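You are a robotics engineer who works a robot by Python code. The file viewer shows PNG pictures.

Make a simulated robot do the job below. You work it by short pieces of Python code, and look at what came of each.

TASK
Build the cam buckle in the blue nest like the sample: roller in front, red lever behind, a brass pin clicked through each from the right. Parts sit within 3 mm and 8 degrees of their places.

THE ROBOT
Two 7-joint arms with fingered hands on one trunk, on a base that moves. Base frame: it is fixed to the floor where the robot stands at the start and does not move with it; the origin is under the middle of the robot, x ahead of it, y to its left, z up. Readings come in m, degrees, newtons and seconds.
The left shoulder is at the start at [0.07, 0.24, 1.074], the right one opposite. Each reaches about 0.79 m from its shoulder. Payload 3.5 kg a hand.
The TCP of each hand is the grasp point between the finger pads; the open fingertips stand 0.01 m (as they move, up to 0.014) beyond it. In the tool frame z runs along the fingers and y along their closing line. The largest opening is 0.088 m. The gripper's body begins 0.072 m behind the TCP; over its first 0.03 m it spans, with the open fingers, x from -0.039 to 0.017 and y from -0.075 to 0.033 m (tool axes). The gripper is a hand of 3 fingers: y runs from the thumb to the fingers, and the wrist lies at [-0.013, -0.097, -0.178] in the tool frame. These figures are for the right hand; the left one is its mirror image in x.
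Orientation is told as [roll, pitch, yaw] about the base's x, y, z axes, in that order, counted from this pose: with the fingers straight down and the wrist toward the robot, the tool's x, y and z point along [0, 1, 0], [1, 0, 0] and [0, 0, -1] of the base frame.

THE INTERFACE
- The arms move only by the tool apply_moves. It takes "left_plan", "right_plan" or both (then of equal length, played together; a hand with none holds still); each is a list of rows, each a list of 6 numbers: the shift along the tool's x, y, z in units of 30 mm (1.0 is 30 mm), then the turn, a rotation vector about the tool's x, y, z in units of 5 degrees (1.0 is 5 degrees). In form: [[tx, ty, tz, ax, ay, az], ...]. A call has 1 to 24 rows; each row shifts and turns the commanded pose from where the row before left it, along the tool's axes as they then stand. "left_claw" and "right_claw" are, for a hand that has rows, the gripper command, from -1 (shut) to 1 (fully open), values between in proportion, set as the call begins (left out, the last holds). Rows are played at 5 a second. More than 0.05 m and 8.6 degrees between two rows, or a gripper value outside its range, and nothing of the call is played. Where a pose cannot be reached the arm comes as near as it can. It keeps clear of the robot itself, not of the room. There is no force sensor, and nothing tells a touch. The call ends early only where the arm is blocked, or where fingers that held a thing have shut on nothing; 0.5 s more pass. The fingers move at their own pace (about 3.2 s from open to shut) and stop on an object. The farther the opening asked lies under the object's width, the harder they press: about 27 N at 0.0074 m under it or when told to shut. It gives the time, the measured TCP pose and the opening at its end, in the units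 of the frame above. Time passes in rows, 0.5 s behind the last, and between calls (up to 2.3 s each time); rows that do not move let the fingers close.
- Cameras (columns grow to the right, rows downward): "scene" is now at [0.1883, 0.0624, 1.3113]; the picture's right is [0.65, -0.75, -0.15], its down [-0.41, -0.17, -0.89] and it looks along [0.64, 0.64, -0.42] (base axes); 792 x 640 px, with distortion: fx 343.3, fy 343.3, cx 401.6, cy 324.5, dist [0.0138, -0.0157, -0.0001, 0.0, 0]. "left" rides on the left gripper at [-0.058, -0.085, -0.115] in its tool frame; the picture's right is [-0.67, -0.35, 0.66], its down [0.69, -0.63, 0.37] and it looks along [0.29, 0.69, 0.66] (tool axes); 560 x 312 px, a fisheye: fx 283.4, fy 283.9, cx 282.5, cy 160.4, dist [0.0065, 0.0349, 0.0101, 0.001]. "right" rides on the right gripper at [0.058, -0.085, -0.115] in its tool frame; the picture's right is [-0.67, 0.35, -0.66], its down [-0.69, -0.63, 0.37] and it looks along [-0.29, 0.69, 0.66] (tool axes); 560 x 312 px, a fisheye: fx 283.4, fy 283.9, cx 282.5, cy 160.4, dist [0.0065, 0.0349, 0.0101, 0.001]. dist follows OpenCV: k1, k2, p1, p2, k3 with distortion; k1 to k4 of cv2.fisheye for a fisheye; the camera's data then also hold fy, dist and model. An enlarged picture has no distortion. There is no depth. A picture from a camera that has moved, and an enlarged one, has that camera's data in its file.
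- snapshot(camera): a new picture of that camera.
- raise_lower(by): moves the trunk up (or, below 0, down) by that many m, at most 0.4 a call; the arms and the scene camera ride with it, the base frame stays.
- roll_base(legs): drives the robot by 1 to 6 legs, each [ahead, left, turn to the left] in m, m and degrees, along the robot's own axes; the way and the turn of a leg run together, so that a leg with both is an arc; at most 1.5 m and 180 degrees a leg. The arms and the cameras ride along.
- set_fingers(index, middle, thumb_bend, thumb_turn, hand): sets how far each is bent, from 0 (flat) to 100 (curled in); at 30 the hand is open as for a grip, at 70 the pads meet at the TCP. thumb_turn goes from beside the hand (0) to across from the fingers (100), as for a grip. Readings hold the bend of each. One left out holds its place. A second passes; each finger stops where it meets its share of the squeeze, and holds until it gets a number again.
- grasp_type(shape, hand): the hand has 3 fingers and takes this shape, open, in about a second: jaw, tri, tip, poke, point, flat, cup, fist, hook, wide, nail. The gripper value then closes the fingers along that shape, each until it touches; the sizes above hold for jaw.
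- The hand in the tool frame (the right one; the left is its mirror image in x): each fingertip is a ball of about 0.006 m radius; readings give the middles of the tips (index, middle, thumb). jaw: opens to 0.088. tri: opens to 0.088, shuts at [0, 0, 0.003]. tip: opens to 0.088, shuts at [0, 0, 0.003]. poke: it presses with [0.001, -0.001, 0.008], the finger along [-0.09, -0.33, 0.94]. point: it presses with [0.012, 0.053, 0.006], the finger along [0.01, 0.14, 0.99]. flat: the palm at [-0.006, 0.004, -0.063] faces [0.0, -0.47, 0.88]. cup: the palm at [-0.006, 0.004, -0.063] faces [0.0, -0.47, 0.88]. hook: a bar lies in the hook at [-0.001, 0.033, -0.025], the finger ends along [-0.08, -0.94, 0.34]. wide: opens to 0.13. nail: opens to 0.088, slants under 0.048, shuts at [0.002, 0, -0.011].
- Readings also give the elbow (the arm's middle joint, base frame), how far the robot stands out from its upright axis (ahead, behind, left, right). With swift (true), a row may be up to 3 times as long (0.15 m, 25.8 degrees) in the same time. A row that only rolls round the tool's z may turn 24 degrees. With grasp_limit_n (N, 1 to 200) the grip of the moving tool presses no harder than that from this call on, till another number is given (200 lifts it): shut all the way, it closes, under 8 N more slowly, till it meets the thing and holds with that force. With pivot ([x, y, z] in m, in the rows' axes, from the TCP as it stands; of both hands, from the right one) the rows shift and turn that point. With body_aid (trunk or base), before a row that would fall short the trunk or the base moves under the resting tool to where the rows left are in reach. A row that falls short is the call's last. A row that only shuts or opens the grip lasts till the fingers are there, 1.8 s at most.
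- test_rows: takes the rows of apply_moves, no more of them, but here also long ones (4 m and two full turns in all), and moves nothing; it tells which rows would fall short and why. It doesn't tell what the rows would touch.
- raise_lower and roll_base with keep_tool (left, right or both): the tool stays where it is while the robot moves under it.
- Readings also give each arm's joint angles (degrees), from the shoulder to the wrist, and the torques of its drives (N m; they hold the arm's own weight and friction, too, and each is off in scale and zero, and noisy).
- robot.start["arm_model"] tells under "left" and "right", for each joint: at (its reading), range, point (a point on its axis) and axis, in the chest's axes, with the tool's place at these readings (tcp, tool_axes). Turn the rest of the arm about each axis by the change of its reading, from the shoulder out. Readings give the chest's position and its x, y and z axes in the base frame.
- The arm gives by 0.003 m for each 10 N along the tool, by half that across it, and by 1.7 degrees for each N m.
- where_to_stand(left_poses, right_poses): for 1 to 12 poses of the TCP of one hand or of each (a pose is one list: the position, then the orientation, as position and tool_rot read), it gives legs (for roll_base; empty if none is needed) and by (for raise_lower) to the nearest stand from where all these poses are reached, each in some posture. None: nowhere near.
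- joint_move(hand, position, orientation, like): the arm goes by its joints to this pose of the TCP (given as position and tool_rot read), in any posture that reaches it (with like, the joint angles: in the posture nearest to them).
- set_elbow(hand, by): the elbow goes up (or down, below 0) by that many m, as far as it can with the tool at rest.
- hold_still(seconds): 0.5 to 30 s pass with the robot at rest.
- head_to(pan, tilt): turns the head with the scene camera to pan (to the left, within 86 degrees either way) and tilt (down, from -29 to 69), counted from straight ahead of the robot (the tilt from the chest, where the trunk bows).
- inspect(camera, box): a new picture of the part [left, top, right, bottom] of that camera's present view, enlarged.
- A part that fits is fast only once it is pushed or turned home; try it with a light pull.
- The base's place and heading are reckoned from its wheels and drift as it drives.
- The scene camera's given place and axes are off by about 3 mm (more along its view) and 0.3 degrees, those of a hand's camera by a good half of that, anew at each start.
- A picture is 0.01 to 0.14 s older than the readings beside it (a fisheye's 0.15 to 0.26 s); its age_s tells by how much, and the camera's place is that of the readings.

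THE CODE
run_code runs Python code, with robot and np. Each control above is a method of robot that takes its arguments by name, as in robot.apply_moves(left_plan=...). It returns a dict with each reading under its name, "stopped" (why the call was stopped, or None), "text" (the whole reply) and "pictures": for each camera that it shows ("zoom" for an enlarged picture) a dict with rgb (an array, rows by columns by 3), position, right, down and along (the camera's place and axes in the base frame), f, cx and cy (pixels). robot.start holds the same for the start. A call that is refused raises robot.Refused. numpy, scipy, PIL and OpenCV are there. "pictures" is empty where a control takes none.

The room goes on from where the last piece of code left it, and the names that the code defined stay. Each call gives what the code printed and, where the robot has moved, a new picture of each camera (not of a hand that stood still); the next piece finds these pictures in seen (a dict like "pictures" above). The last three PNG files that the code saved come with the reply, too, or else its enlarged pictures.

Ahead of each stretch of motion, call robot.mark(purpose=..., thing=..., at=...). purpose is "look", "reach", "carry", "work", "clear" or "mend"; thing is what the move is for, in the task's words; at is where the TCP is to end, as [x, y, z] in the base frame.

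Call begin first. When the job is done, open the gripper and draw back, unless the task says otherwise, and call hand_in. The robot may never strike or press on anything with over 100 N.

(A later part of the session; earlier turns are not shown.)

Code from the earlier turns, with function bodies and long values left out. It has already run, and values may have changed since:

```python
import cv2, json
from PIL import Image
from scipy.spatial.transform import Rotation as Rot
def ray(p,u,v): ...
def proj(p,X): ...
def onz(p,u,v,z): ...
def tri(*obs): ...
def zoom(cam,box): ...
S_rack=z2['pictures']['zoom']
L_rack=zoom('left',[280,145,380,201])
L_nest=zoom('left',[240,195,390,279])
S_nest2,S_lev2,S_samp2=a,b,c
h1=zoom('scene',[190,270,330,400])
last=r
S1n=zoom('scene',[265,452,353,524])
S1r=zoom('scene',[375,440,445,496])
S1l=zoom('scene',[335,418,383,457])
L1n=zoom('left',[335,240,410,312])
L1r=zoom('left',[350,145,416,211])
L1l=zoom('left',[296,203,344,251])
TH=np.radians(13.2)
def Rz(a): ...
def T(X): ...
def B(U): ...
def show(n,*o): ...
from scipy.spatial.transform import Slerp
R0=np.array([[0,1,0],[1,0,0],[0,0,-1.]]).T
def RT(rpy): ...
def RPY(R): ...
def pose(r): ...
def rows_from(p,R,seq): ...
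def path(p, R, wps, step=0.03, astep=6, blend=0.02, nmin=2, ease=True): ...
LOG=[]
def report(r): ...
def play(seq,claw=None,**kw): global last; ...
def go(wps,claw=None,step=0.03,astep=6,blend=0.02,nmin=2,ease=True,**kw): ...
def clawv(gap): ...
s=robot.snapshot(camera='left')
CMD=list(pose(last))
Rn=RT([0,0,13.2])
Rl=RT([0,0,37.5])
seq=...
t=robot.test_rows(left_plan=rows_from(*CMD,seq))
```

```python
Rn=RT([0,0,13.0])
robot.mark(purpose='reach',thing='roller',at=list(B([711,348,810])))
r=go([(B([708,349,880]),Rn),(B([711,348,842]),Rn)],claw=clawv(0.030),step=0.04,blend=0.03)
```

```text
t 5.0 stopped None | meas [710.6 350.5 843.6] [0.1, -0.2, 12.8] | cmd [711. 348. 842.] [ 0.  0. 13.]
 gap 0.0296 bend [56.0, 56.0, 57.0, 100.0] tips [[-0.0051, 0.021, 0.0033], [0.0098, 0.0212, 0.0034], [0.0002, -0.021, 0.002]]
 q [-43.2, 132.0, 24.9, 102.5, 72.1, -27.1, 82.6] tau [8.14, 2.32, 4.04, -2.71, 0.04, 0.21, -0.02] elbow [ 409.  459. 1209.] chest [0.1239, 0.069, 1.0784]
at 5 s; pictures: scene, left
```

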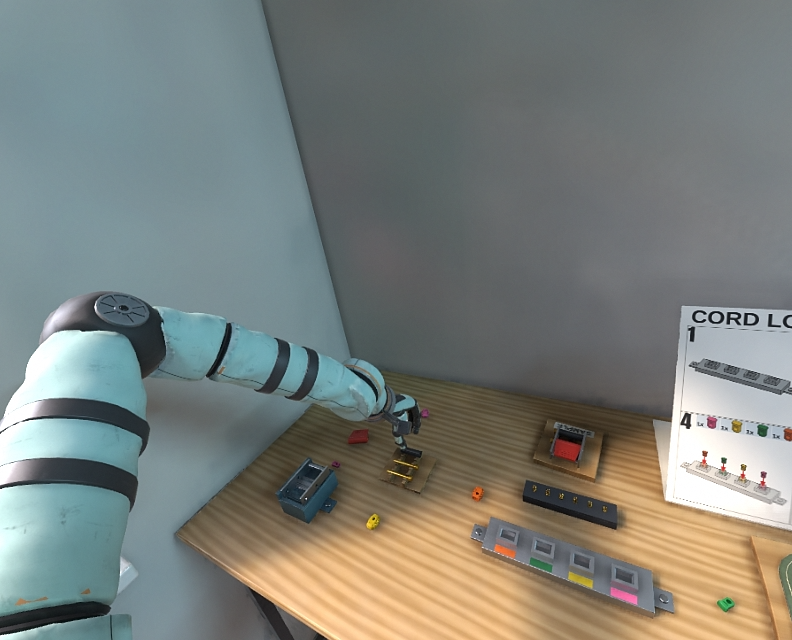

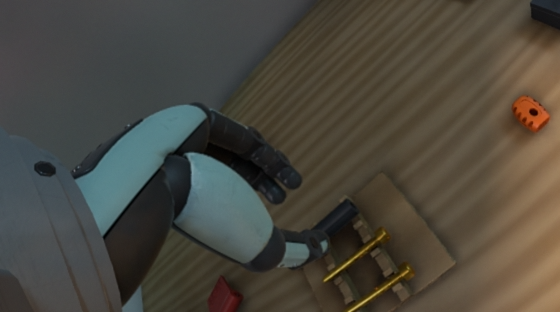

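```python
def tipsW(r):
    p,R=pose(r); return p+np.array(r['left_fingertips'])@R.T
def save(p,name,pts=(),circles=(),lines=(),scale=1,crop=None):
    im=p['rgb'].copy()
    if scale!=1: im=cv2.resize(im,None,fx=scale,fy=scale,interpolation=cv2.INTER_CUBIC)
    f=lambda X:(proj(p,X)+0.5)*scale-0.5
    for X in pts:
        u=f(X)[0]; cv2.drawMarker(im,(int(round(u[0])),int(round(u[1]))),(0,255,0),cv2.MARKER_CROSS,9,1)
    lines=list(lines)
    for X,rad in circles:
        d=X-np.array(p['position']);d/=np.linalg.norm(d);a=np.cross(d,[0,0,1.]);a/=np.linalg.norm(a);b=np.cross(d,a)
        lines.append([X+rad*(np.cos(t)*a+np.sin(t)*b) for t in np.linspace(0,2*np.pi,49)])
    for l in lines:
        cv2.polylines(im,[np.round(f(l)*16).astype(np.int32)],False,(0,255,0),1,cv2.LINE_AA,4)
    if crop: im=im[crop[1]:crop[3],crop[0]:crop[2]]
    Image.fromarray(im).save(name)
def bright(p,g=0.6):
    q=dict(p); q['rgb']=(255*(p['rgb']/255.)**g).astype(np.uint8); return q
r2=last
S2r=zoom('scene',[365,415,460,492])
L2r=zoom('left',[305,170,455,312])
L2f=zoom('left',[245,155,360,270])
p,R=pose(r2)
for q in (seen['left'],L2r,L2f): print(R.T@(q['position']-p), R.T@q['right'],R.T@q['down'],R.T@q['along'])
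print(S2r['position'],S2r['along'])
save(bright(S2r),'a.png',circles=[(x,0.006) for x in tipsW(r2)])
save(bright(L2r),'b.png',scale=2)
save(bright(L2f),'c.png',circles=[(x,0.006) for x in tipsW(r2)],scale=2)
```

```text
[-0.0596 -0.0842 -0.1175] [-0.6716 -0.349   0.6535] [ 0.6847 -0.6296  0.3672] [0.2832 0.694  0.6618]
[-0.0596 -0.0842 -0.1175] [-0.6716 -0.349   0.6535] [ 0.6847 -0.6296  0.3672] [0.2832 0.694  0.6618]
[-0.0596 -0.0842 -0.1175] [-0.6716 -0.349   0.6535] [ 0.6847 -0.6296  0.3672] [0.2832 0.694  0.6618]
[0.271  0.1312 1.3111] [ 0.6435  0.6397 -0.4202]
at 5 s; pictures: a.png, b.png, c.png
```

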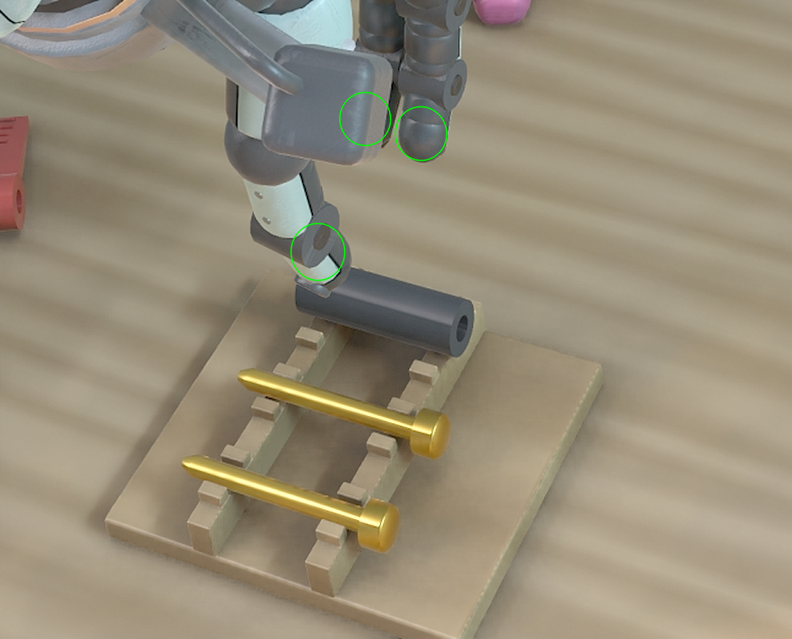

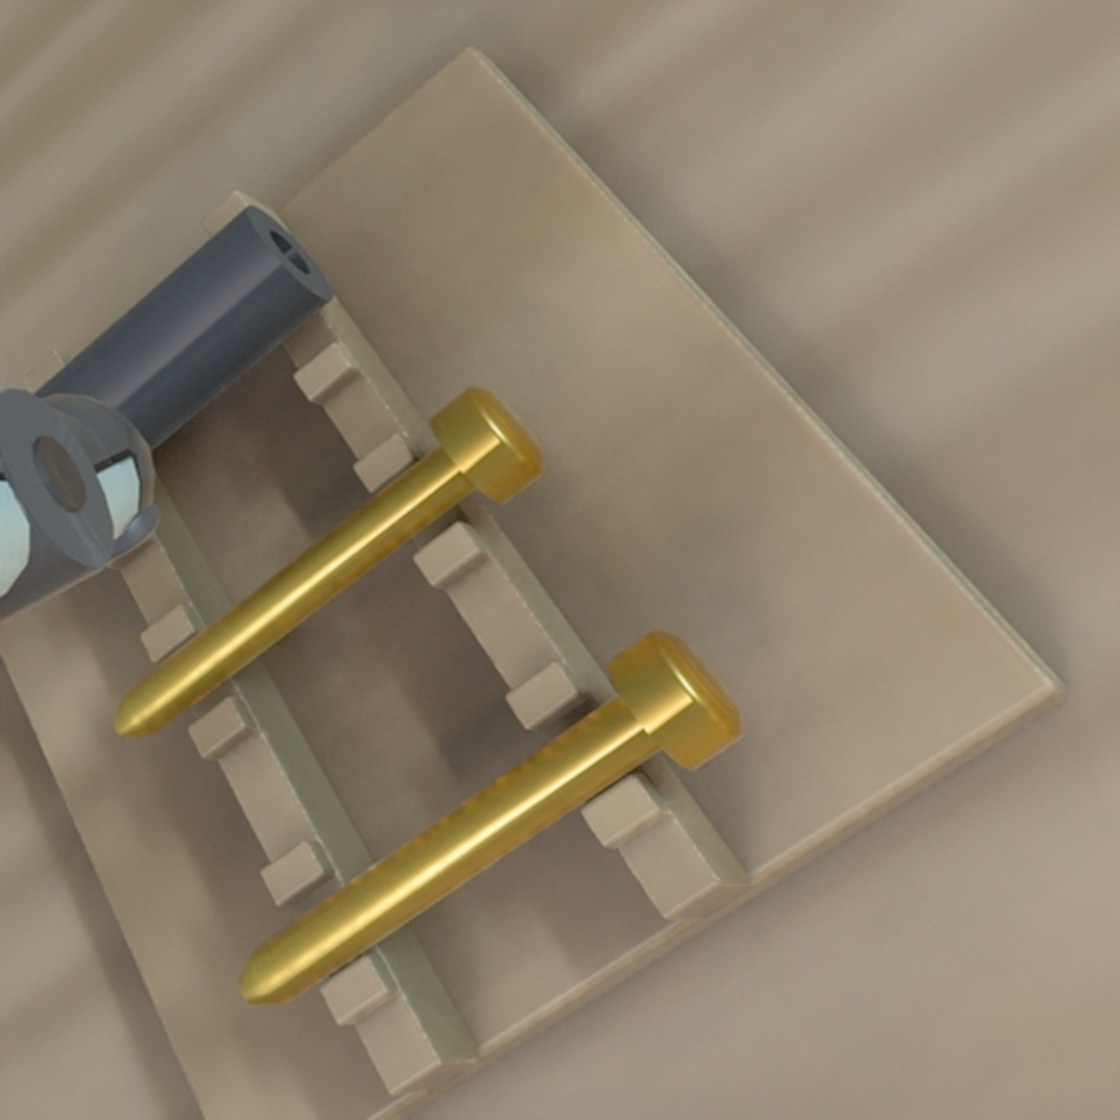

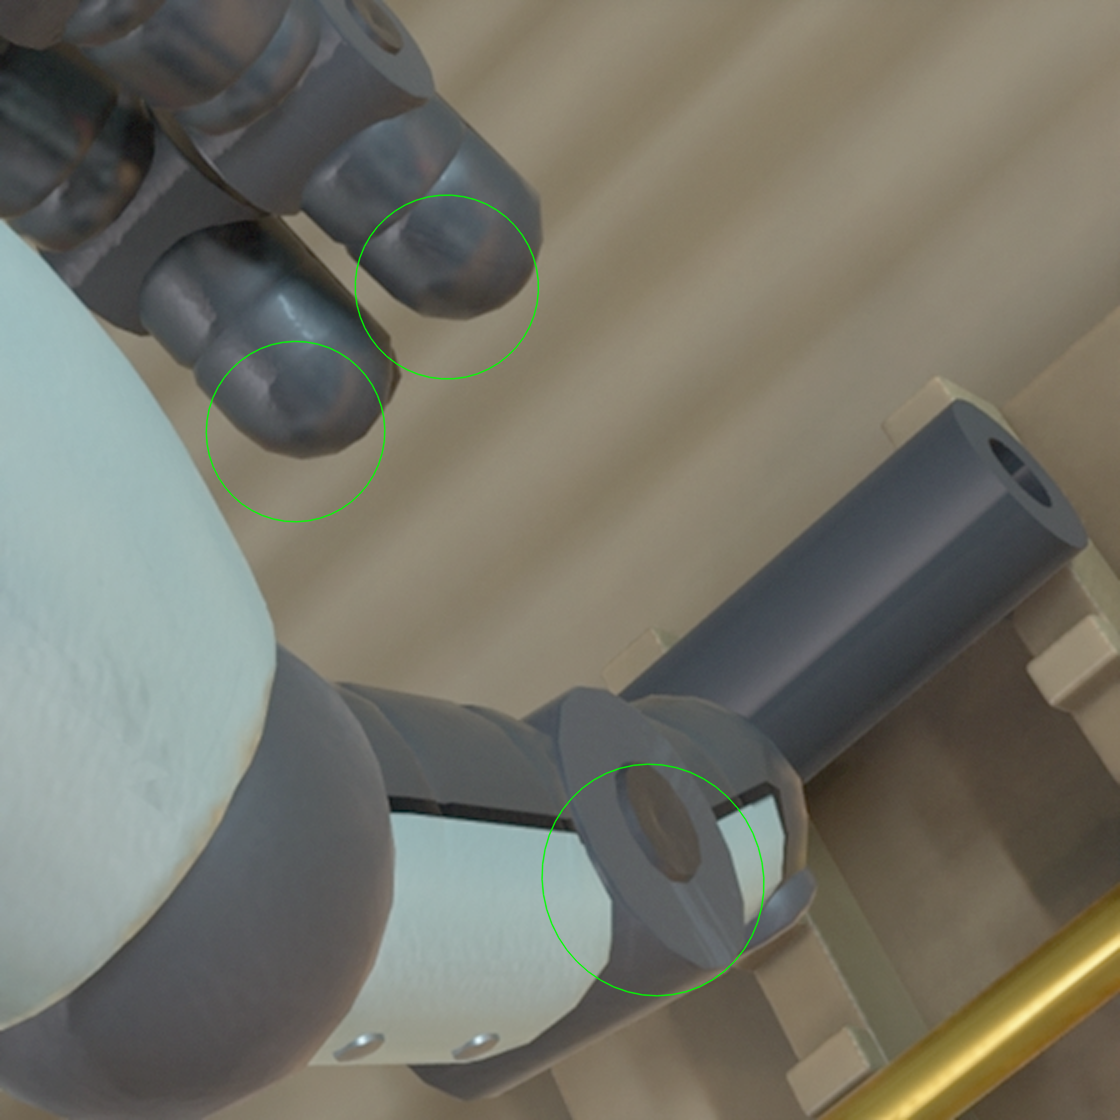

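```python
print({k:(v['position'],v['along']) for k,v in r2['pictures'].items()}); print({k:(v['position'],v['along']) for k,v in seen.items()})
H1=h1['pictures']['zoom']
save(bright(H1),'a.png',circles=[(x,0.006) for x in tipsW(robot.start)],scale=1.5)
save(bright(robot.start['pictures']['left']),'b.png',circles=[(x,0.006) for x in tipsW(robot.start)],scale=5,crop=[1000,550,1900,1560])
S2f=zoom('scene',[387,420,427,456])
save(bright(S2f),'c.png',circles=[(x,0.006) for x in tipsW(r2)])
```

```text
{}
{'scene': (array([0.271 , 0.1312, 1.3111]), array([ 0.6435,  0.6397, -0.4202])), 'right': (array([ 0.4339, -0.1874,  1.1944]), array([ 0.6936, -0.2858, -0.6613])), 'left': (array([0.5425, 0.4264, 0.9607]), array([ 0.616 ,  0.4316, -0.6589]))}
Traceback (most recent call last):
  File "code13", line 3, in <module>
    H1=h1['pictures']['zoom']
       ~~^^^^^^^^^^^^
KeyError: 'pictures'
at 5 s; pictures: none, as the robot has not moved
```

```python
H1=h1
save(bright(H1),'a.png',circles=[(x,0.006) for x in tipsW(robot.start)],scale=1.5)
save(bright(robot.start['pictures']['left']),'b.png',circles=[(x,0.006) for x in tipsW(robot.start)],scale=5,crop=[1000,550,1900,1560])
S2f=zoom('scene',[387,420,427,456])
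save(bright(S2f),'c.png',circles=[(x,0.006) for x in tipsW(r2)])
```

```text
at 5 s; pictures: a.png, b.png, c.png
```

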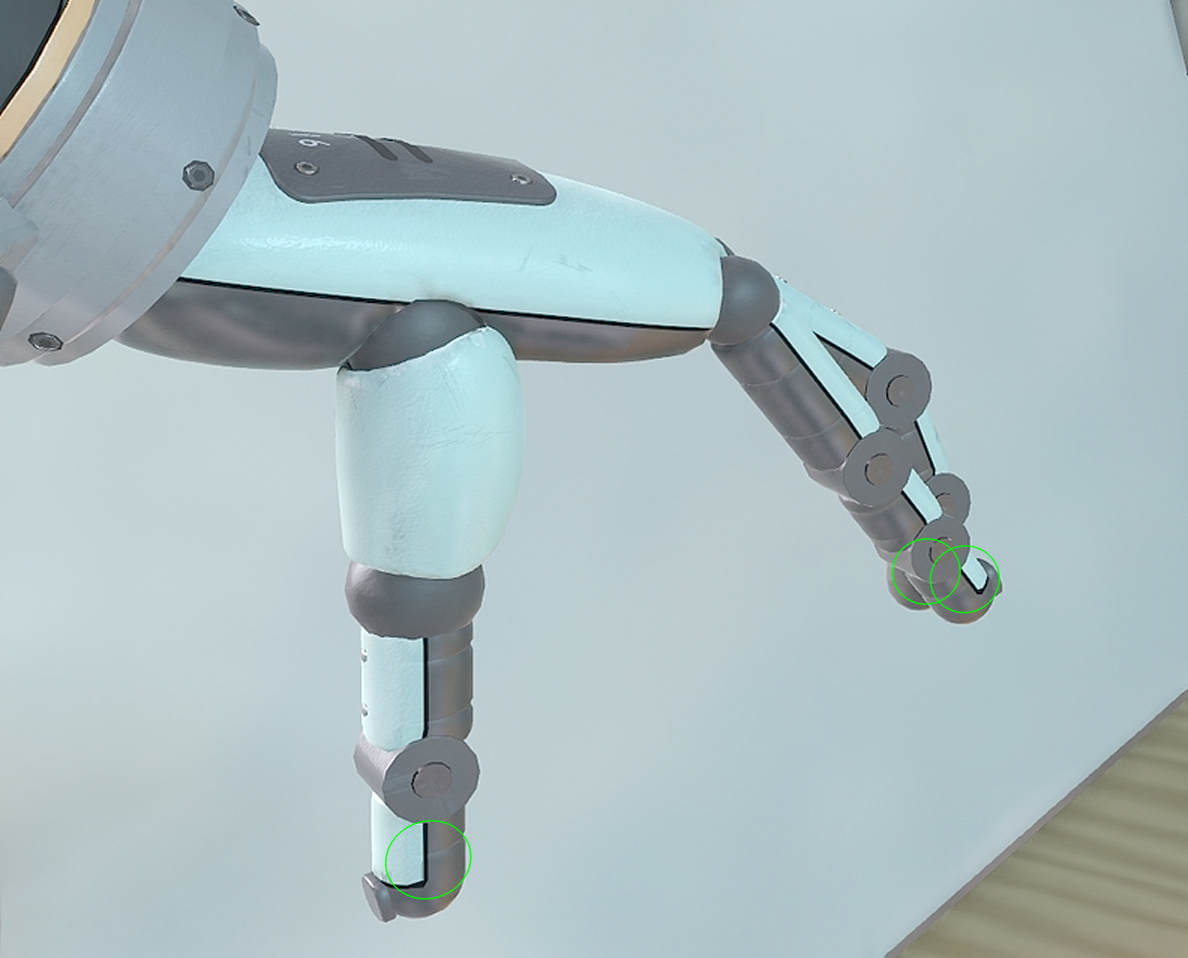

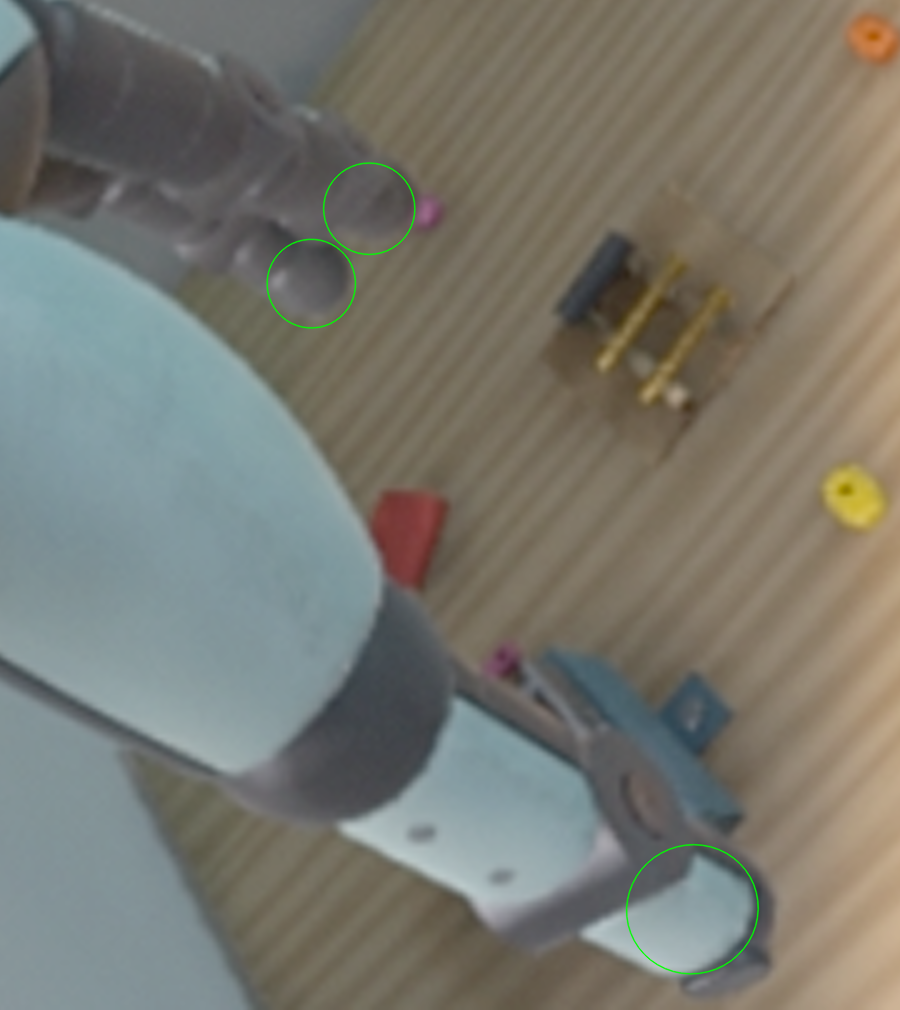

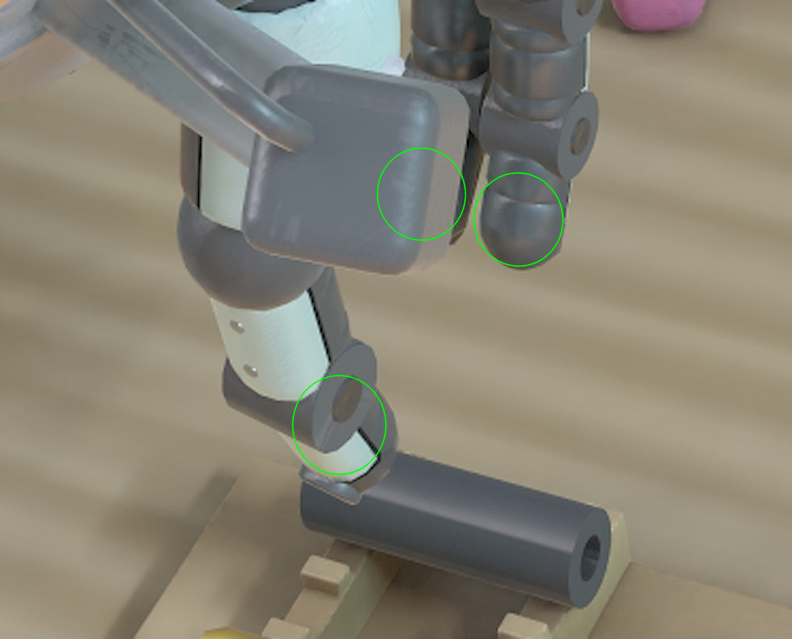

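```python
def camR(p):
    M=np.array([p['right'],p['down'],p['along']]).T
    U,_,Vt=np.linalg.svd(M); return U@Vt
for rr,q in ((robot.start,robot.start['pictures']['left']),(r2,L2f)):
    p,R=pose(rr); print(R.T@(q['position']-p)); print(R.T@camR(q))
q=robot.start['pictures']['right']; p=np.array(robot.start['right_position']);R=RT(robot.start['right_tool_rot']); print(R.T@(q['position']-p)); print(R.T@camR(q))
p,R=pose(robot.start);q=robot.start['pictures']['left']
CT=np.array([-0.058,-0.085,-0.115]); CR=Rot.from_matrix(np.array([R.T@camR(q),pose(r2)[1].T@camR(L2f)])).mean().as_matrix()
def toolpose(q):
    R=camR(q)@CR.T; return np.array(q['position'])-R@CT,R
def tipsC(q,r):
    p,R=toolpose(q); return p+np.array(r['left_fingertips'])@R.T
print(T(toolpose(L2f)[0]),RPY(toolpose(L2f)[1]))
save(bright(L2f),'a.png',circles=[(x,0.006) for x in tipsC(L2f,r2)],scale=2)
save(bright(L_nest),'b.png',circles=[(x,0.006) for x in tipsC(L_nest,robot.start)],scale=2)
```

```text
[-0.0583 -0.0857 -0.115 ]
[[-0.668   0.6866  0.2868]
 [-0.3486 -0.6293  0.6946]
 [ 0.6574  0.364   0.6597]]
[-0.0596 -0.0842 -0.1175]
[[-0.6716  0.6847  0.2833]
 [-0.3491 -0.6296  0.6941]
 [ 0.6535  0.3672  0.6618]]
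[ 0.0597 -0.0839 -0.1164]
[[-0.6695 -0.6853 -0.2867]
 [ 0.3478 -0.6302  0.6942]
 [-0.6564  0.365   0.6602]]
[711.2923 348.5469 845.9078] [-0.0548 -0.177  12.8003]
at 5 s; pictures: a.png, b.png
```

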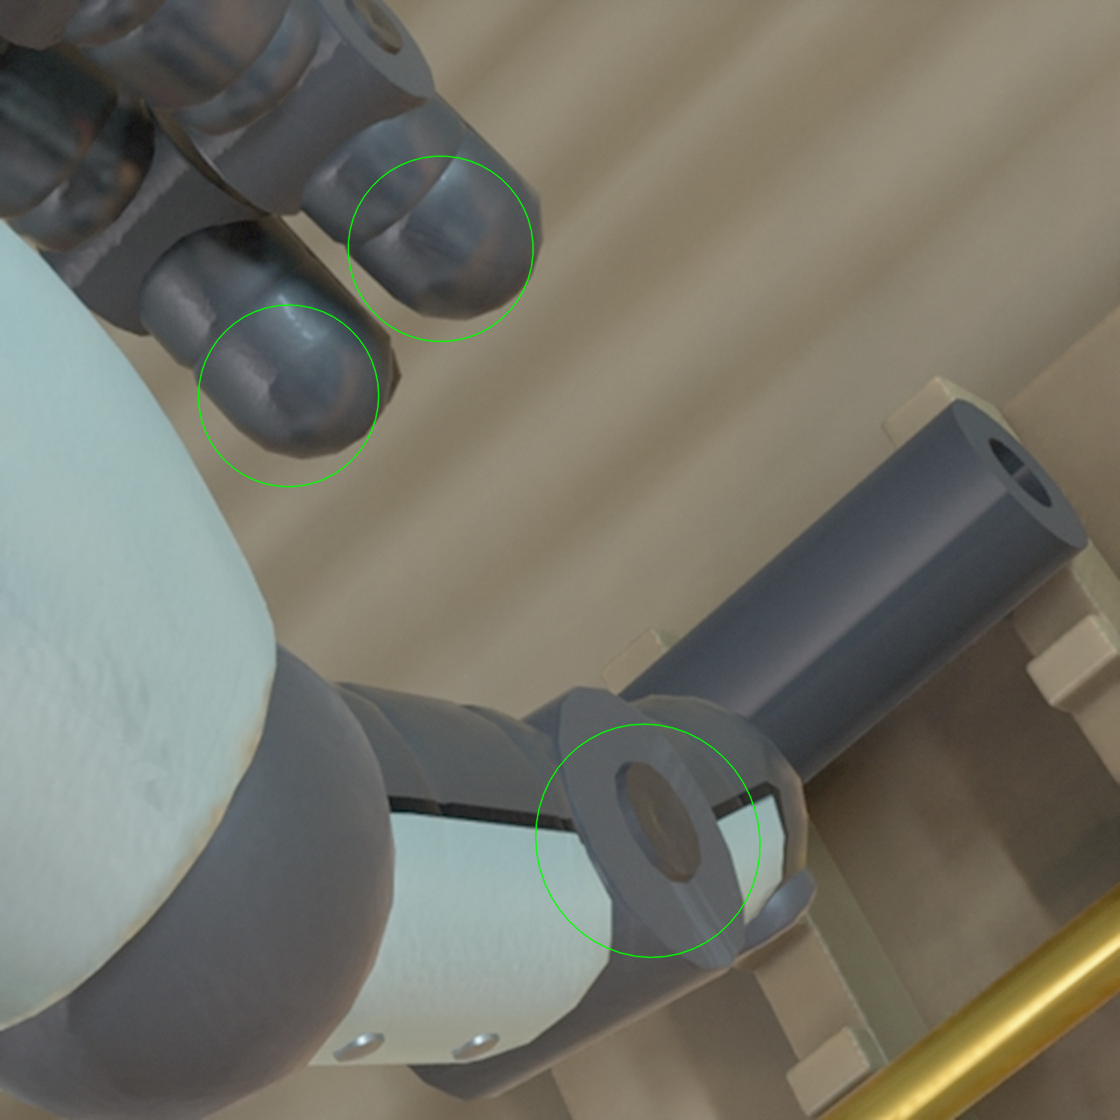

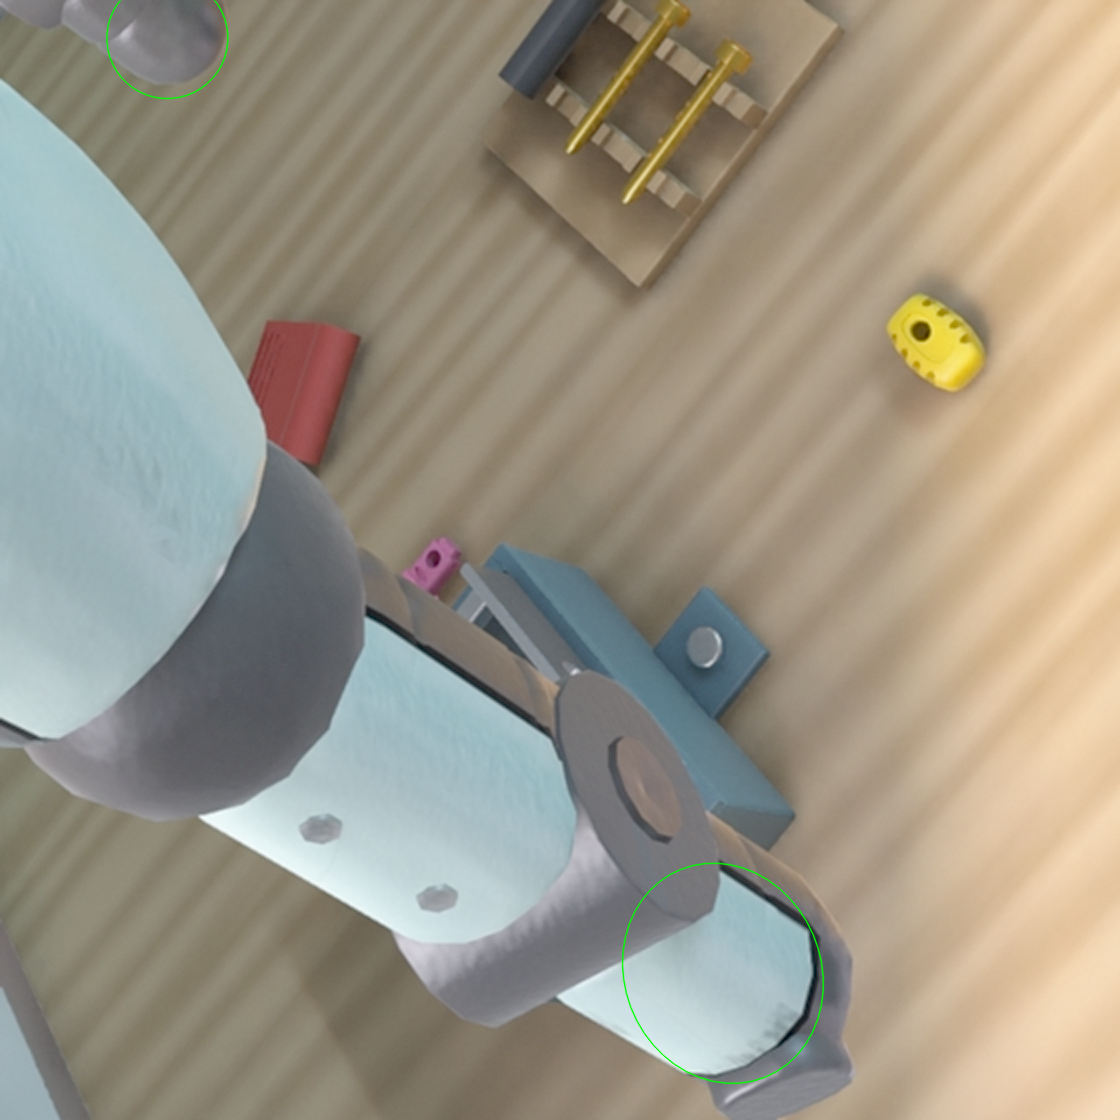

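```python
from scipy.optimize import least_squares
OBS=[]  # (station, cam, pic, name, u, v)
def add(st,cam,pic,d,scale=1):
    for n,(u,v) in d.items(): OBS.append((st,cam,pic,n,(u+.5)/scale-.5,(v+.5)/scale-.5))
add(0,'S',S_rack,dict(p1=(350,403),p2=(396,340),kfr=(581,532),kfl=(286,452),krr=(698,330),rol=(581,298),ltR=(215,158),ltL=(117,164)))
add(0,'L',L_rack,dict(p1=(264,373),p2=(219,334),kfr=(431,232),kfl=(275,439),krr=(288,135),krl=(149,321)))
add(0,'S',S_nest2,dict(hRf=(371,439),hRr=(479,317),hLf=(165,371),hLr=(276,255),wRf=(319,435),wRr=(593,129),wLf=(113,366),bolt=(601,520),tfr=(613,596),trr=(693,497),nrr=(660,186)))
add(0,'L',L_nest,dict(bolt=(352,323),tfr=(383,325),trr=(352,293),nrr=(250,272)))
add(1,'S',S1n,dict(hRf=(369,413),hRr=(464,296),hLf=(201,341),hLr=(297,231),wRf=(324,419),wRr=(563,125),wLf=(154,345),bolt=(567,461),tfr=(574,535),trr=(645,438),nrr=(619,163),nbfr=(395,637)))
add(1,'L',L1n,dict(hRf=(386,338),hRr=(288,236),hLf=(259,490),hLr=(168,382),wRf=(403,370),wRr=(160,118),wLf=(270,529),bolt=(400,202),tfr=(472,210),trr=(391,138),nrr=(181,94),nbfr=(521,386)))
add(1,'S',S1r,dict(p1=(137,352),p2=(212,234),kfr=(514,599),kfl=(31,431),krr=(708,218),krl=(255,88),rol=(517,167),a1=(304,488),a2=(333,498),a3=(341,535),b1=(144,432),b2=(171,442),b3=(181,479)))
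add(1,'L',L1r,dict(p1=(243,417),p2=(155,352),kfr=(523,191),kfl=(261,526),krr=(239,34),krl=(15,328),a1=(407,312),a2=(421,294),b1=(316,426),b2=(330,408)))
add(1,'S',S1l,dict(ltR=(532,196),ltL=(320,214),lrR=(513,296),lrL=(253,319)))
add(1,'L',L1l,dict(ltR=(227,189),ltL=(189,317),lrR=(309,196),lrL=(263,357)))
add(2,'S',S2r,dict(krr=(601,364),kfl=(106,519),p1=(182,464),p2=(239,376),rol=(462,327)))
add(2,'L',L2r,dict(krr=(468,46),kfr=(1052,683),p1=(243,992),p2=(116,729),rol=(290,253),a1=(669,918),a2=(724,884),a3=(752,884),b1=(394,1095),b2=(443,1063),b3=(480,1057)),2)
TIP=[(L2f,np.array(r2['left_fingertips'][0]),(448/2,230/2)),(L2f,np.array(r2['left_fingertips'][1]),(298/2,368/2)),(L_nest,np.array(robot.start['left_fingertips'][1]),(167/2,28/2))]
def corr(pic,m,d):
    R=camR(pic); q=dict(pic)
    q['position']=np.array(pic['position'])+R@m[:3]*1e-3+d[:3]*1e-3
    R=Rot.from_rotvec(d[3:],degrees=True).as_matrix()@R@Rot.from_rotvec(m[3:],degrees=True).as_matrix()
    q['right'],q['down'],q['along']=R.T; return q
SAMEZ=[['kfr','kfl','krr','krl'],['a1','a2','b1','b2'],['hRf','hLf'],['hRr','hLr'],['wRf','wRr','wLf'],['tfr','trr'],['p1','p2'],['ltR','ltL'],['lrR','lrL']]
def bundle(verbose=True):
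    global PTS,MOUNT,DV
    names=sorted({o[3] for o in OBS}); views=sorted({(o[0],o[1]) for o in OBS})
    X0=[tri(*[(o[2],o[4],o[5]) for o in OBS if o[3]==n])[0]*1000 for n in names]
    groups={}
    for o in OBS: groups.setdefault(id(o[2]),[]).append(o)
    def unpack(x):
        return {'S':x[:6],'L':x[6:12]},{v:x[12+6*i:18+6*i] for i,v in enumerate(views)},dict(zip(names,x[12+6*len(views):].reshape(-1,3)/1000))
    def res(x):
        M,D,P=unpack(x); out=[]
        for g in groups.values():
            q=corr(g[0][2],M[g[0][1]],D[g[0][:2]])
            out.append(((proj(q,[P[o[3]] for o in g])-np.array([o[4:] for o in g]))/1.2).ravel())
        for pic,t,uv in TIP:
            p,R=toolpose(pic); o,d=ray(corr(pic,M['L'],np.zeros(6)),*uv); e=p+R@t-o; out.append((e-d*(d@e))*1000/1.0)
        out+= [M['S']/[3,3,5,.3,.3,.3],M['L']/[1.5,1.5,2.5,.17,.17,.17]]
        for v in views: out.append(D[v]/(np.array([.7,.7,.7,.1,.1,.1])*(1.5 if v[0]==0 else 1)))
        for s in SAMEZ:
            z=np.array([P[n][2] for n in s if n in P]); out.append((z-z.mean())*1000/0.15)
        return np.concatenate(out)
    s=least_squares(res,np.r_[np.zeros(12+6*len(views)),np.ravel(X0)],loss='soft_l1',f_scale=2)
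    MOUNT,DV,PTS=unpack(s.x)
    print('rms',np.sqrt(np.mean(s.fun**2)),MOUNT)
    if verbose:
        for v in views: print(v,np.round(DV[v],2))
        for n in names: print(n,np.round(T(PTS[n]),1))
bundle()
```

```text
rms 0.6032454446826564 {'S': array([-0.5915, -1.7609, -0.3604,  0.0468,  0.1274,  0.0767]), 'L': array([-0.1055,  1.026 ,  0.2628, -0.0552, -0.0927, -0.0157])}
(0, 'L') [-0.17 -0.6   0.78 -0.06 -0.12 -0.09]
(0, 'S') [-0.06 -0.35  0.25 -0.    0.   -0.03]
(1, 'L') [ 0.41  0.41 -0.31  0.09  0.02  0.05]
(1, 'S') [ 0.18  0.27 -0.21 -0.   -0.01 -0.01]
(2, 'L') [-0.34 -0.18 -0.11 -0.04  0.01  0.01]
(2, 'S') [-0.14 -0.08  0.2   0.01  0.01  0.01]
a1 [648.1 339.7 797. ]
a2 [648.  334.4 797. ]
a3 [648.1 334.4 788.6]
b1 [648.4 369.9 797. ]
b2 [648.4 364.7 797. ]
b3 [648.4 364.4 788.6]
bolt [569.2 450.4 787.6]
hLf [543.1 511.6 826.2]
hLr [571.1 511.6 826.2]
hRf [542.9 466.7 826.1]
hRr [571.  466.4 826.2]
kfl [649.4 394.3 786.8]
kfr [648.8 304.3 786.9]
krl [729.4 393.6 786.9]
krr [728.6 304.1 786.9]
lrL [715.4 507.  793. ]
lrR [732.5 470.3 793. ]
ltL [746.1 517.9 783.6]
ltR [760.3 486.9 783.6]
nbfr [528.5 463.1 781.5]
nrr [614.  462.6 817.9]
p1 [661.  377.8 799.1]
p2 [687.5 377.7 799.1]
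rol [713.5 331.1 804.4]
tfr [557.6 440.1 785.1]
trr [580.6 440.1 785. ]
wLf [534.2 511.7 835.7]
wRf [534.  466.6 835.7]
wRr [606.6 466.5 835.8]
at 5 s; pictures: none, as the robot has not moved
```

```python
def C(pic,st,cam): return corr(pic,MOUNT[cam],DV.get((st,cam),np.zeros(6)))
show('index',(C(S2f,2,'S'),521,227),(C(L2f,2,'L'),224,115))
show('thumb',(C(S2f,2,'S'),350,447),(C(L2f,2,'L'),345,405))
print([T(x) for x in tipsC(L2f,r2)])
def ring(c,rad,yaw=0,n=41):
    a=np.radians(yaw);e=np.array([np.cos(a),np.sin(a),0])
    return [B(np.array(c)+rad*(np.cos(t)*e+np.sin(t)*np.array([0,0,1]))) for t in np.linspace(0,2*np.pi,n)]
ls=[ring([713.5,331.1,804.2],7),ring([713.7,372.3,804.2],7),ring([713.5,331.1,804.2],3.2)]
for u in (660.8,687.3):
    ls+=[ring([u,328,799.5],5.5),ring([u,321,799.5],5.5),ring([u,372,799.5],2.5),ring([u,345,799.5],2.5)]
save(bright(C(S1r,1,'S')),'a.png',lines=ls,scale=1.5)
save(bright(C(L2r,2,'L')),'b.png',lines=ls,scale=2)
```

```text
index                      [0.6289 0.497  0.8487] [725.8 340.3 848.7] [0.2, 0.2]
thumb                      [0.5926 0.4972 0.8404] [690.4 348.8 840.4] [0.67, 0.67]
[array([732.2662, 343.2973, 842.6776]), array([732.5705, 358.1954, 842.564 ]), array([690.3004, 348.8914, 843.8427])]
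at 5 s; pictures: a.png, b.png
```

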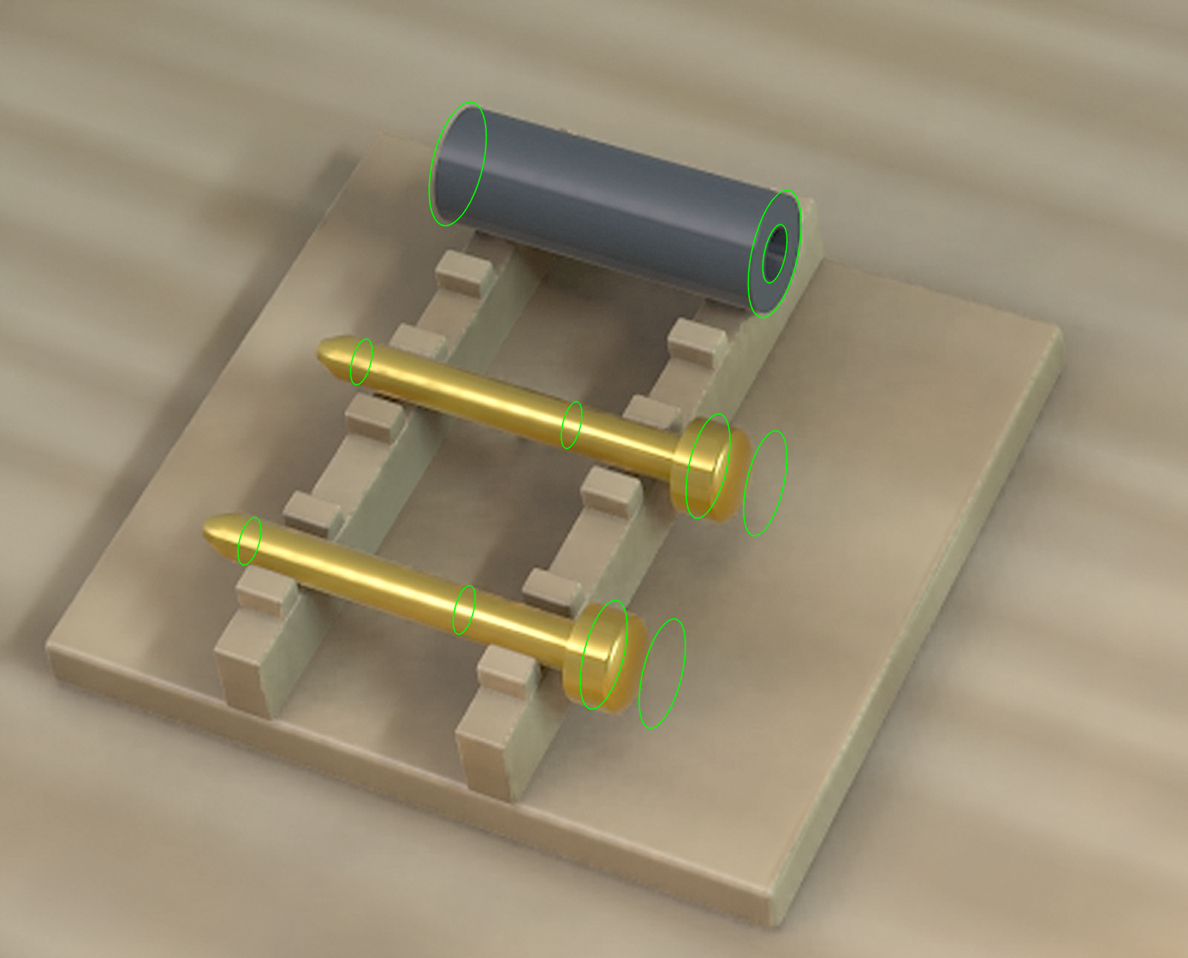

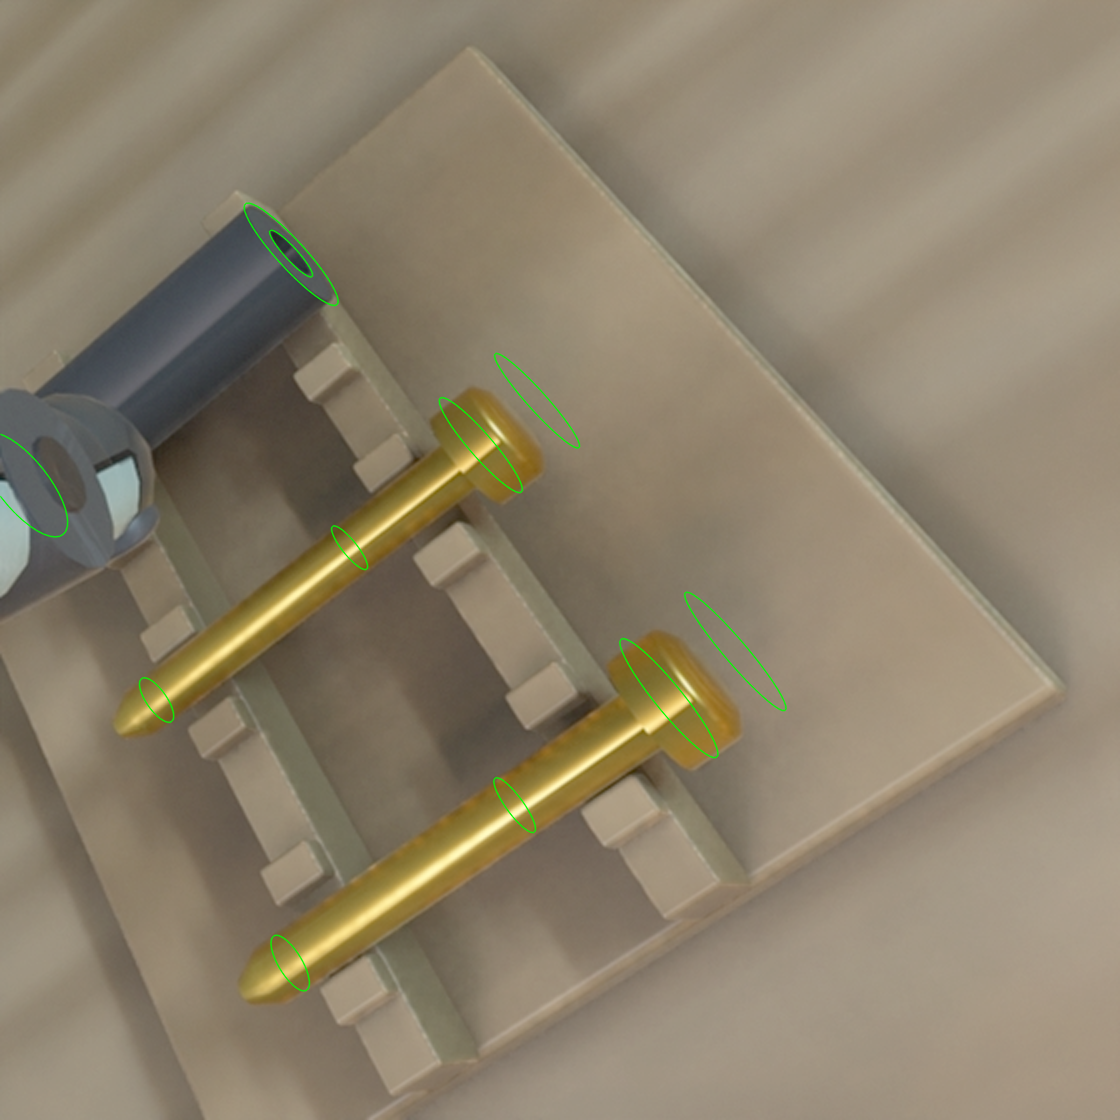

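```python
def onv(p,u,v,V):
    o,d=ray(p,u,v); o=T(o);d=T(d); return o+d*(V-o[1])/d[1]
q=C(S1n,1,'S')
save(bright(q),'a.png',scale=3,crop=[420,240,1560,1500])
save(bright(C(L1n,1,'L')),'b.png',scale=2.2)
```

```text
at 5 s; pictures: a.png, b.png
```

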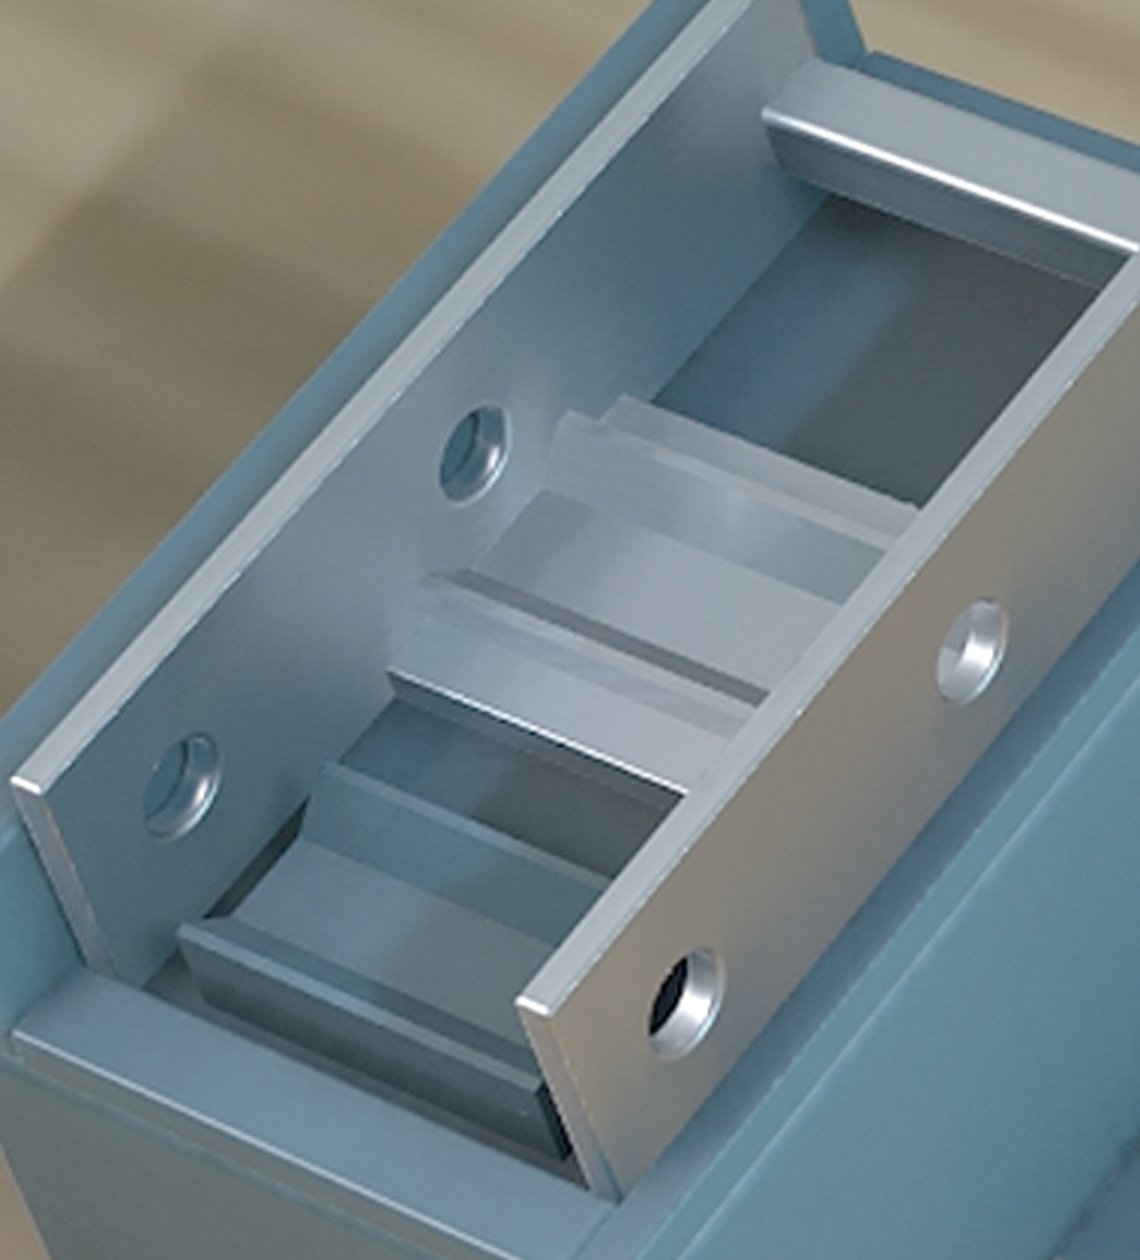

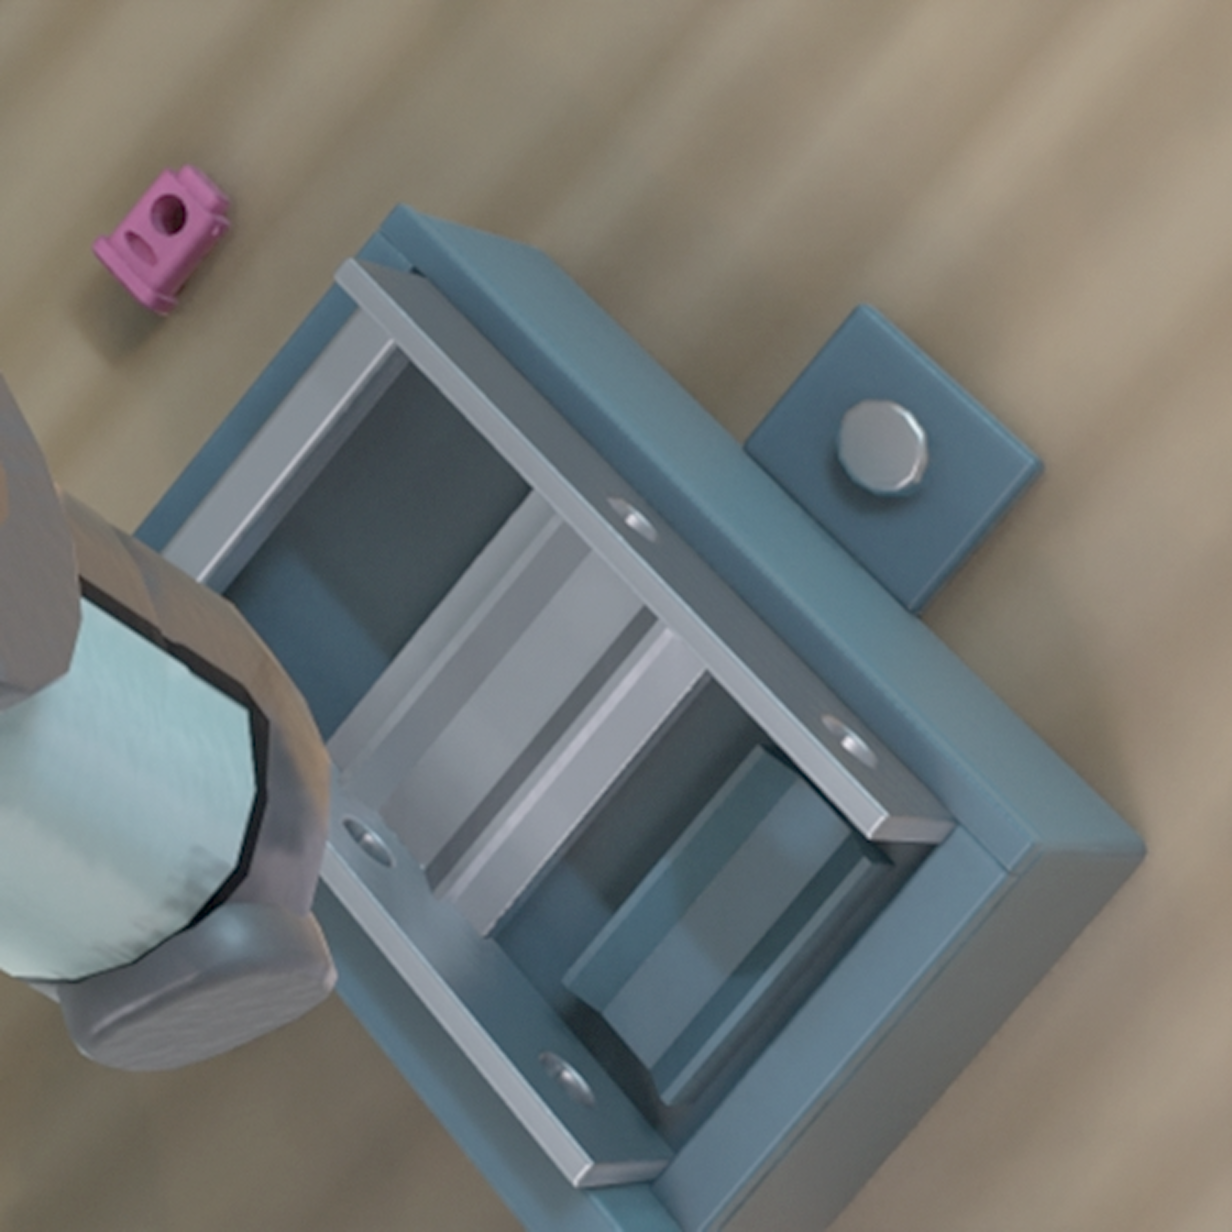

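```python
qs=C(S1n,1,'S');ql=C(L1n,1,'L')
sa=lambda u,v:(qs,(u+420+.5)/3-.5,(v+240+.5)/3-.5)
lb=lambda u,v:(ql,(u+.5)/2.2-.5,(v+.5)/2.2-.5)
for n,uv in dict(plate_front=(388,672),lip_f0=(421,582),lip_f1=(433,571),floor_f=(471,567),floor_r=(540,492),lip_r0=(559,420),lip_r1=(569,409),plate_rear=(626,395),bar_f=(763,111),bar_r=(815,57),bar_fb=(785,174),nestfront_in=(146,990)).items():
    print(n,np.round(onv(*sa(*uv),511.6),1))
show('blue lip front outer',sa(177,935),lb(669,1104))
show('blue floor f',sa(231,916),lb(650,1067))
show('blue floor r',sa(300,838),lb(602,1012))
show('blue lip rear outer',sa(331,760),lb(563,982))
```

```text
plate_front [559.4 511.6 818.2]
lip_f0 [564.  511.6 821.7]
lip_f1 [565.1 511.6 821.5]
floor_f [567.8 511.6 818.8]
floor_r [574.7 511.6 818.5]
lip_r0 [578.  511.6 821.9]
lip_r1 [579.  511.6 821.9]
plate_rear [583.4 511.6 818.3]
bar_f [601.4 511.6 827.1]
bar_r [606.9 511.6 826.7]
bar_fb [601.3 511.6 820.9]
nestfront_in [535.3 511.6 815.8]
blue lip front outer       [0.4062 0.6156 0.8226] [536.  506.6 822.6] [0.05, 0.05]
blue floor f               [0.41   0.6165 0.8197] [539.9 506.6 819.7] [0.13, 0.13]
blue floor r               [0.4163 0.6181 0.8195] [546.4 506.7 819.5] [0.08, 0.08]
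blue lip rear outer        [0.42   0.619  0.8222] [550.2 506.7 822.2] [0.14, 0.14]
at 5 s; pictures: none, as the robot has not moved
```

```python
Rn=RT([0,0,13.0])
r=go([(B([713.6,349.8,805.2]),Rn)],step=0.015)
r3=r
def look(box=[245,150,385,290]):
    q=zoom('left',box); p,R=toolpose(q); print('cam-derived TCP',np.round(T(p),1),np.round(RPY(R),2)); return q
L3=look()
save(bright(C(L3,3,'L')),'a.png',lines=[ring([713.5,331.1,804.2],6.5),ring([713.7,372,804.2],6.5),ring([687.3,330,799.5],6)],circles=[(x,0.006) for x in tipsC(L3,r)],scale=2)
```

```text
t 6.3 stopped None | meas [713.8 351.2 807.3] [0.0, -0.1, 12.9] | cmd [713.6 349.8 805.2] [ 0.  0. 13.]
 gap 0.0297 bend [56.0, 56.0, 57.0, 100.0] tips [[-0.0051, 0.021, 0.0033], [0.0098, 0.0212, 0.0034], [-0.0003, -0.0211, 0.0023]]
 q [-54.8, 134.7, 30.7, 99.1, 60.1, -23.9, 93.0] tau [9.17, 0.05, 4.08, -2.28, -0.02, 0.06, 0.01] elbow [ 427.  452. 1186.] chest [0.1241, 0.069, 1.0784]
cam-derived TCP [714.1 350.8 807.6] [-0.02 -0.04 12.93]
at 6 s; pictures: scene, left, a.png
```

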